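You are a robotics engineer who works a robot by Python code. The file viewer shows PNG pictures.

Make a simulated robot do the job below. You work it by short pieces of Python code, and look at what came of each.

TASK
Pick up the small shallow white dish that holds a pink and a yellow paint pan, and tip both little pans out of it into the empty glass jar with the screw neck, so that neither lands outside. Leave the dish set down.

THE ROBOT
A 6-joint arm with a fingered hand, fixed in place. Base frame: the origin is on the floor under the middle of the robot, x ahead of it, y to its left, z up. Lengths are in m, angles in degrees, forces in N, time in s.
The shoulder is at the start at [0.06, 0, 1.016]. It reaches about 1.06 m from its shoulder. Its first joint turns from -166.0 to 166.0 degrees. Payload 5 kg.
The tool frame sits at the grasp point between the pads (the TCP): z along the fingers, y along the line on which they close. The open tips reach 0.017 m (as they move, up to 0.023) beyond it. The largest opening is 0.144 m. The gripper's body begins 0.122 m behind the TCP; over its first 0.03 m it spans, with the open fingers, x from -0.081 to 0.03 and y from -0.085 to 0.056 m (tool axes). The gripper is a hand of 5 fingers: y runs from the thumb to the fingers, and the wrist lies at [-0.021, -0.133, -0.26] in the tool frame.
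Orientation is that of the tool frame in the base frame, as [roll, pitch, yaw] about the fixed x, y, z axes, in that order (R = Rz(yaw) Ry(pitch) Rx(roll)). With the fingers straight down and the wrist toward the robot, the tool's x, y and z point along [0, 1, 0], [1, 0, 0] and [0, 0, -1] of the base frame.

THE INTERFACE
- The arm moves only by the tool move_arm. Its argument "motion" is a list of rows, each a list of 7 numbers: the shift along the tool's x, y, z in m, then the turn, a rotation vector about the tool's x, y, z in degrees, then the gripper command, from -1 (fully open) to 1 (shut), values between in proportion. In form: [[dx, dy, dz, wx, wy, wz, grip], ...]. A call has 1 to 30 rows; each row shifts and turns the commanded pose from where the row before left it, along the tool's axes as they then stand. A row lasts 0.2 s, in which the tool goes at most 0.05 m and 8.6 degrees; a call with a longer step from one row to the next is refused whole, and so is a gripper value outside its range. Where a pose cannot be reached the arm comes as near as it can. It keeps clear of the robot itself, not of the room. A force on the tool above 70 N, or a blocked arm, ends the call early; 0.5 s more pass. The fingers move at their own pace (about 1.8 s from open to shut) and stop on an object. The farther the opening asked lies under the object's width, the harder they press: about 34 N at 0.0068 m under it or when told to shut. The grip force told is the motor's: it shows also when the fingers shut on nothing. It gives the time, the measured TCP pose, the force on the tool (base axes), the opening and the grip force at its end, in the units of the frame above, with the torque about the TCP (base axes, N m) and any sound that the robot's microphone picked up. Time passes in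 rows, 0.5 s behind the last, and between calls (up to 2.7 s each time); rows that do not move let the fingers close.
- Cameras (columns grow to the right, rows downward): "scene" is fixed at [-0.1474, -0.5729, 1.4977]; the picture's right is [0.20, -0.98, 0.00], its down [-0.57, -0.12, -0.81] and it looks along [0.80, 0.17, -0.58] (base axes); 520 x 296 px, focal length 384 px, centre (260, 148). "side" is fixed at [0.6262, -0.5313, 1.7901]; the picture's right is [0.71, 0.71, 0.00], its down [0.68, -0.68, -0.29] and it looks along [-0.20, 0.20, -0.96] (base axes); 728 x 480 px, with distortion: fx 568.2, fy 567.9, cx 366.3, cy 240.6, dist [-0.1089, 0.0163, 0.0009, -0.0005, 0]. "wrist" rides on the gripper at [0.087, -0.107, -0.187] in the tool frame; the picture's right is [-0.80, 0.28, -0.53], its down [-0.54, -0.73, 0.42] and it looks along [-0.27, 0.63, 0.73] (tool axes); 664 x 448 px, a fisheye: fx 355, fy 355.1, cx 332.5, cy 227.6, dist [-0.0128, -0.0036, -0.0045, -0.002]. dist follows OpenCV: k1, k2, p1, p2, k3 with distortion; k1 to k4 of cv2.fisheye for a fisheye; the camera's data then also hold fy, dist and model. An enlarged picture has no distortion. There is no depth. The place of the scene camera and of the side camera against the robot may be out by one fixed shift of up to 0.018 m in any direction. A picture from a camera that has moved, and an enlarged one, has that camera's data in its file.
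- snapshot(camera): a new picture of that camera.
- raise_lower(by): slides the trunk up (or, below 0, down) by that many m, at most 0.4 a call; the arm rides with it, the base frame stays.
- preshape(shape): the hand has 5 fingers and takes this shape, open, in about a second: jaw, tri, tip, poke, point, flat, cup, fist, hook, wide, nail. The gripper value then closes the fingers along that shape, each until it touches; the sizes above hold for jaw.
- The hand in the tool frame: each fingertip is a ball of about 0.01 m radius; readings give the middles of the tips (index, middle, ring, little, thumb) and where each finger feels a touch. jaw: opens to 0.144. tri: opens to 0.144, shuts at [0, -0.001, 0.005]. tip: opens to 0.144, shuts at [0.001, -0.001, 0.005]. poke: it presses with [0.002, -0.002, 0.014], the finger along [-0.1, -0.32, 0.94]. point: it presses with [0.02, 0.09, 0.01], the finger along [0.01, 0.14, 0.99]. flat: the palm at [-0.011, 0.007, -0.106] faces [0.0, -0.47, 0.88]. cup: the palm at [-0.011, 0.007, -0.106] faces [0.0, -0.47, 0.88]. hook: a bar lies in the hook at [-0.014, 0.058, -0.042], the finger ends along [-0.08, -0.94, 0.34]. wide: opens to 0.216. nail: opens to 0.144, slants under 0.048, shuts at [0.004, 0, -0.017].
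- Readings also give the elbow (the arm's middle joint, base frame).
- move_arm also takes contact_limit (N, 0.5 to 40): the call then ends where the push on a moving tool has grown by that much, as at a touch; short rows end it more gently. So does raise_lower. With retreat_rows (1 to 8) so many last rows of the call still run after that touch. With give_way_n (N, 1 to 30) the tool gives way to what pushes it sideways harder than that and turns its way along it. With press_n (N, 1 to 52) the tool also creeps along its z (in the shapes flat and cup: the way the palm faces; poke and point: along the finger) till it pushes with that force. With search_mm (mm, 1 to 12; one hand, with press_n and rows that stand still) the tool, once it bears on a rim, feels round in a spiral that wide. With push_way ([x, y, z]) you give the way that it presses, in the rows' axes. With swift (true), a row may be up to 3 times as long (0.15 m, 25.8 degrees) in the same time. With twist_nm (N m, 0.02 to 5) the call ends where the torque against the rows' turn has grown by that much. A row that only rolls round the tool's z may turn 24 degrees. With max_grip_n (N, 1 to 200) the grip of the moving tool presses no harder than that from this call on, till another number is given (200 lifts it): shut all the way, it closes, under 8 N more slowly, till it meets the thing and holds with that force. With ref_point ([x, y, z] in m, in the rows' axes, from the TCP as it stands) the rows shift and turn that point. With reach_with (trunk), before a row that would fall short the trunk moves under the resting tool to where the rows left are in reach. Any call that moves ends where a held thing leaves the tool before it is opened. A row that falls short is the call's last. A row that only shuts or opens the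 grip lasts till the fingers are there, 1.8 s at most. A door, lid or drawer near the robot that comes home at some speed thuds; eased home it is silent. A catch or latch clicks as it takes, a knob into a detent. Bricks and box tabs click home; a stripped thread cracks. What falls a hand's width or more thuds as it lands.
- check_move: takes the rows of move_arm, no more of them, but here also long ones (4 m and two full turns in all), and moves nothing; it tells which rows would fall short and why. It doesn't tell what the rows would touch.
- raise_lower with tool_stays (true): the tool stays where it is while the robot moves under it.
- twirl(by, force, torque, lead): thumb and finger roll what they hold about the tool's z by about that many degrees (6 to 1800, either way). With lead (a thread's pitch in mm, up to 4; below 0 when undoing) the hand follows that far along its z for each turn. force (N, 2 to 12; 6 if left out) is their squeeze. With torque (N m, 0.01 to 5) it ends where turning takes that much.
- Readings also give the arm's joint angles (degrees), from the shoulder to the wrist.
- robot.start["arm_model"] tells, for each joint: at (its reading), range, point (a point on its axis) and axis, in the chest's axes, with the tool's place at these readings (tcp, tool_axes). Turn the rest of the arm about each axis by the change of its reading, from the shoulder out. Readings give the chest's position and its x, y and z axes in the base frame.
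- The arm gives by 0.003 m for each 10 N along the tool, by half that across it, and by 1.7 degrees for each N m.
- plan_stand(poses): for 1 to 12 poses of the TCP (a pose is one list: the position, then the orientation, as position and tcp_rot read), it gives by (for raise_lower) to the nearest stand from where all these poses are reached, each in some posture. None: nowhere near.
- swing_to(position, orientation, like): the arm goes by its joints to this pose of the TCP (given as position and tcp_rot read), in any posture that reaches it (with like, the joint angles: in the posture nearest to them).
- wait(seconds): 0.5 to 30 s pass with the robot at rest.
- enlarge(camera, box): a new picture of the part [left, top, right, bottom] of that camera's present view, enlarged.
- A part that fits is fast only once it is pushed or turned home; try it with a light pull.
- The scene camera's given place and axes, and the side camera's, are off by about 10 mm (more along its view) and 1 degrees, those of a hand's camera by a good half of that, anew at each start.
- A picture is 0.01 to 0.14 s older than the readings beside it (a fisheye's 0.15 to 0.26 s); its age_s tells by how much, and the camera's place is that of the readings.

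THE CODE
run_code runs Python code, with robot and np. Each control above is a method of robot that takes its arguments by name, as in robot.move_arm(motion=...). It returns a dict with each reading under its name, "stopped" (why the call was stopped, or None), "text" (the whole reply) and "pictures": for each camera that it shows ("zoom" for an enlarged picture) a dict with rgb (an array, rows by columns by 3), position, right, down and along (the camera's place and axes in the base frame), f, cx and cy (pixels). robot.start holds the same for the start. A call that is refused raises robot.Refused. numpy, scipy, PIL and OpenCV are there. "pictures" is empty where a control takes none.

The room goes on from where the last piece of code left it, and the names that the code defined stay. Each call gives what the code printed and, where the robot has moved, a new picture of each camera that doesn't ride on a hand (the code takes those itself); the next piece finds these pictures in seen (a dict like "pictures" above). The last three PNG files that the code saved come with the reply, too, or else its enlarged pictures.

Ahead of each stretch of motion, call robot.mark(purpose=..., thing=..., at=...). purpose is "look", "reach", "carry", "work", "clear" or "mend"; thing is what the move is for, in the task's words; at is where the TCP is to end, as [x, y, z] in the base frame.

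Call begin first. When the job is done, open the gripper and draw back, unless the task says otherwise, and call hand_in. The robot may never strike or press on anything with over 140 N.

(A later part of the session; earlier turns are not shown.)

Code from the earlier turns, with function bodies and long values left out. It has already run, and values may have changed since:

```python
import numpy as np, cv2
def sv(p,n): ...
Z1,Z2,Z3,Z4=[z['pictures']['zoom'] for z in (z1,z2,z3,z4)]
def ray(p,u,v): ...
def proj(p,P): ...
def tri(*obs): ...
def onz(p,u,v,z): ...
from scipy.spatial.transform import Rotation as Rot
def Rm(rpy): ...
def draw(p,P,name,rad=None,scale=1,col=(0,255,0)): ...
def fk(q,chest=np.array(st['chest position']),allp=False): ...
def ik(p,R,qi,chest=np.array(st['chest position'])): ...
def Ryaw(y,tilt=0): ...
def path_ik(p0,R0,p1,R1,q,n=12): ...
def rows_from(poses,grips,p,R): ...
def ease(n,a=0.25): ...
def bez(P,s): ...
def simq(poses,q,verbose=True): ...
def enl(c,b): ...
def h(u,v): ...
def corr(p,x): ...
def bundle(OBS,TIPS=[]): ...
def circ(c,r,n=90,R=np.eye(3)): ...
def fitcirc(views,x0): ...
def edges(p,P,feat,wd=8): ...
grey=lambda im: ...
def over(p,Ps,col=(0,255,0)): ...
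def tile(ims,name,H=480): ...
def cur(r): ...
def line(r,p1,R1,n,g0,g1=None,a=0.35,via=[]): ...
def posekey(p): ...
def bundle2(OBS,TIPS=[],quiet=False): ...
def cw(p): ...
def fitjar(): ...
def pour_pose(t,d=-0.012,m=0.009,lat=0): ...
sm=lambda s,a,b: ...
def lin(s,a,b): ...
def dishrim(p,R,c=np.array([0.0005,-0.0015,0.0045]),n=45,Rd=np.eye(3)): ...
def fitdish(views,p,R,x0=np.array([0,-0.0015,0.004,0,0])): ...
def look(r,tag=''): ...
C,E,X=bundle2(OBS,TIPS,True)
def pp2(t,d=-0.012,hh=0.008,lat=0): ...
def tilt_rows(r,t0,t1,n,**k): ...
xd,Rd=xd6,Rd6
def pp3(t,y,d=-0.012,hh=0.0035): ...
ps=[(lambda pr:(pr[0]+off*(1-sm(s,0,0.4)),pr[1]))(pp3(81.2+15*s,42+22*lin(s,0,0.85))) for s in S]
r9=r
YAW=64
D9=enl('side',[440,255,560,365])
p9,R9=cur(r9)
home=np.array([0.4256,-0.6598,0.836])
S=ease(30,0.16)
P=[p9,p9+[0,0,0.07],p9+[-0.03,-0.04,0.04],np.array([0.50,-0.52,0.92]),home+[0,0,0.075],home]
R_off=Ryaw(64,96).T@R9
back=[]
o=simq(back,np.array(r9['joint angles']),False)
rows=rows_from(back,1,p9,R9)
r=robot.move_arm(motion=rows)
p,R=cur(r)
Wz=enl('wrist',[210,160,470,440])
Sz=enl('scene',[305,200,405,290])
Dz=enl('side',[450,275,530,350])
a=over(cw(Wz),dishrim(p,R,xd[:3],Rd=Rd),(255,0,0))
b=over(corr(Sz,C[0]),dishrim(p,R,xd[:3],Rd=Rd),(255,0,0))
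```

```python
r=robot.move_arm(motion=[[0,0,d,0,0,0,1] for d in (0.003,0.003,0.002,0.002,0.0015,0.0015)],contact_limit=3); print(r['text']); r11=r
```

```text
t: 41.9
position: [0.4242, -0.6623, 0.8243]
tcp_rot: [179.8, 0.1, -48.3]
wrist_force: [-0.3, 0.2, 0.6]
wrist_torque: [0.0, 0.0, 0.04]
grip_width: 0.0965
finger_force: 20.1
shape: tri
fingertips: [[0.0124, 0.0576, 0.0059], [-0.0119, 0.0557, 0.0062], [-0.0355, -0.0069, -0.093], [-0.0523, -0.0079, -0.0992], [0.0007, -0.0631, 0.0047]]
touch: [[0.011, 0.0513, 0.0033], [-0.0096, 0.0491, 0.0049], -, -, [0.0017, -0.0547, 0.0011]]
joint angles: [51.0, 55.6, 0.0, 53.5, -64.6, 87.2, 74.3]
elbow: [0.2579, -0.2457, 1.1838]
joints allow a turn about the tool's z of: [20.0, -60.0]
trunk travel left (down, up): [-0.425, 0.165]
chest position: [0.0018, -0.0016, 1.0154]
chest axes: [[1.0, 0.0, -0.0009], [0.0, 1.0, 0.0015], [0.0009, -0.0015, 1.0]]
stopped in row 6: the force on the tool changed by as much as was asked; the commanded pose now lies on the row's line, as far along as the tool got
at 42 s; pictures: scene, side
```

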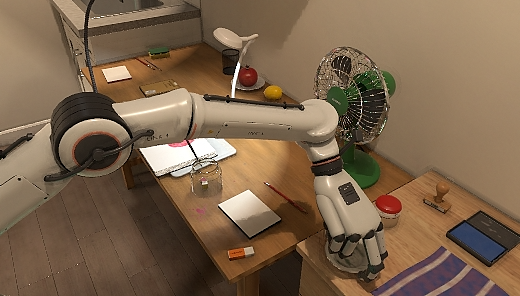

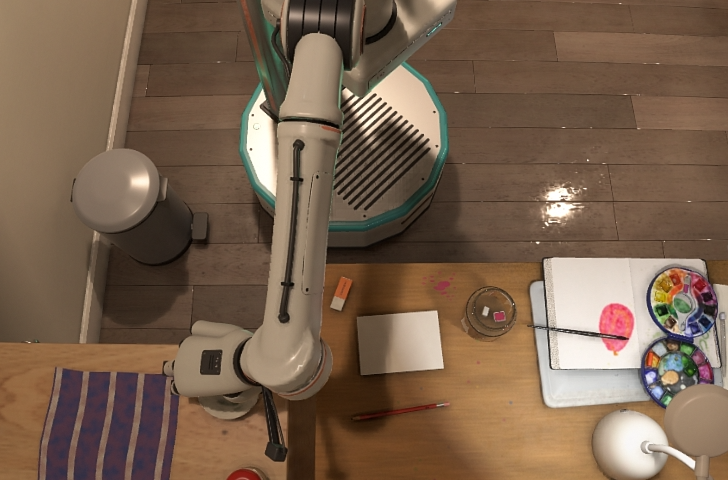

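```python
p,R=cur(r11); end=p+np.array([-0.04,0.10,0.17])
rows=[[0,0,0,0,0,0,-1]]+line(r11,end,R,10,-1,via=[p+[0,0,0.08],p+[0,0,0.14]])
print(robot.check_move(motion=rows)['text'])
robot.mark(purpose='clear',thing='small shallow white dish',at=[float(a) for a in end])
r=robot.move_arm(motion=rows); print(r['text'])
Sz=enl('scene',[310,215,390,290]); Jz=enl('scene',[170,140,245,210]); Dz=enl('side',[180,335,280,435])
tile([Z2['rgb'],Sz['rgb']],'a.png',400); tile([Z3['rgb'],Jz['rgb']],'b.png',400); tile([Z1['rgb'],Dz['rgb']],'c.png',400)
```

```text
every row is in reach
fingertips at the last pose, as now bent (base frame): [[0.35, -0.607, 0.989], [0.335, -0.588, 0.989], [0.365, -0.529, 1.088], [0.356, -0.516, 1.095], [0.432, -0.519, 0.991]]
t: 45.5
position: [0.3826, -0.5607, 0.9961]
tcp_rot: [-180.0, -0.3, -48.4]
wrist_force: [-0.6, 0.0, 0.2]
wrist_torque: [0.01, 0.01, -0.03]
grip_width: 0.1364
finger_force: 0.0
shape: tri
fingertips: [[0.0133, 0.0813, 0.0047], [-0.0126, 0.0821, 0.0071], [-0.0354, -0.0103, -0.0787], [-0.0509, -0.0121, -0.0877], [-0.0006, -0.0825, 0.0031]]
joint angles: [48.2, 28.2, 0.0, 74.5, -66.5, 95.5, 69.3]
elbow: [0.1961, -0.1514, 1.3084]
joints allow a turn about the tool's z of: [40.0, -190.0]
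trunk travel left (down, up): [-0.425, 0.165]
chest position: [0.0002, -0.0003, 1.0151]
chest axes: [[1.0, 0.0, -0.0006], [0.0, 1.0, 0.001], [0.0006, -0.001, 1.0]]
at 47 s; pictures: scene, side, a.png, b.png, c.png
```

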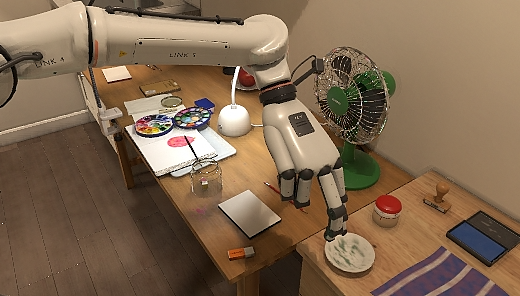

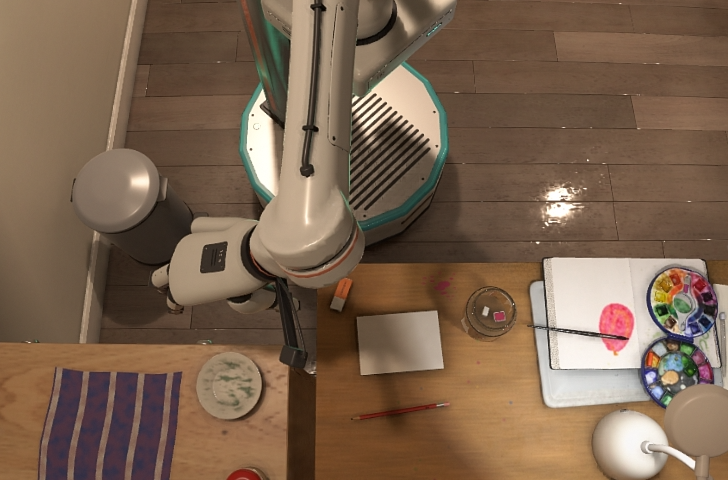

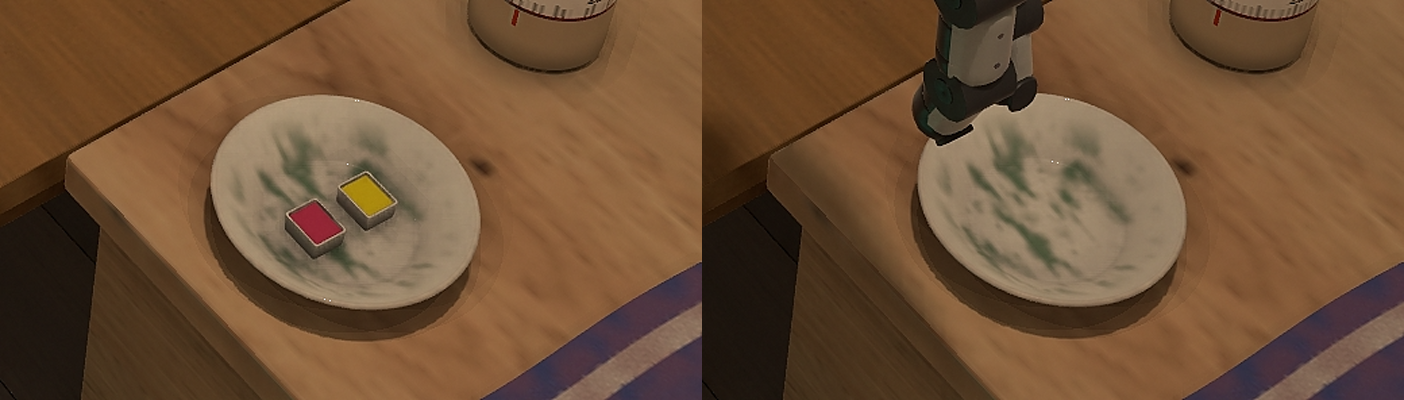

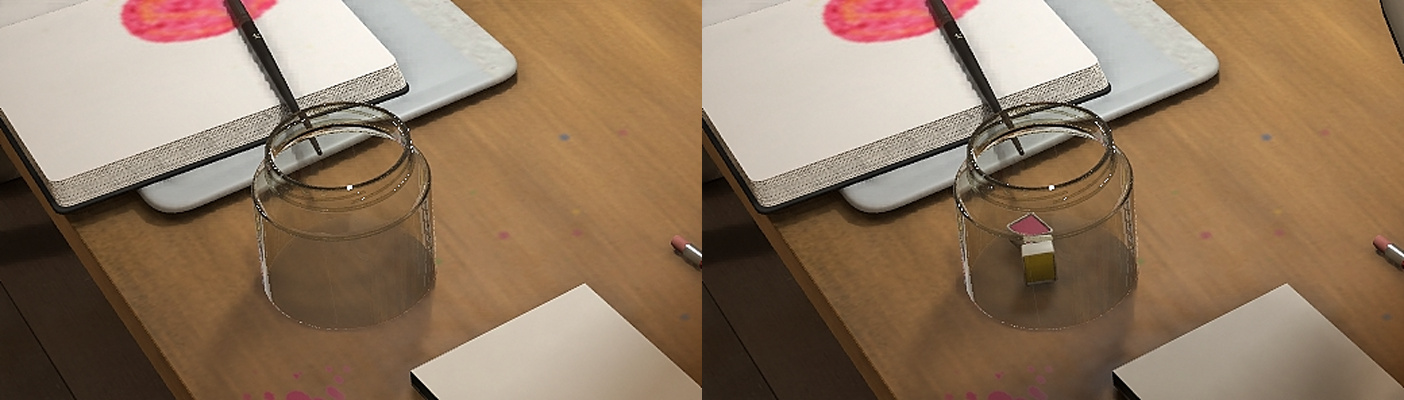

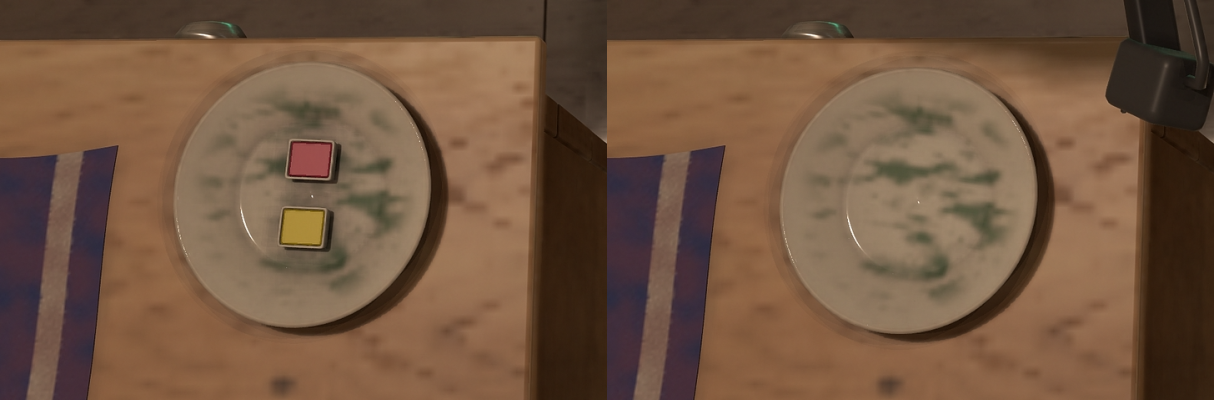

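Request:
hand_in()

```text
Handed in.
```

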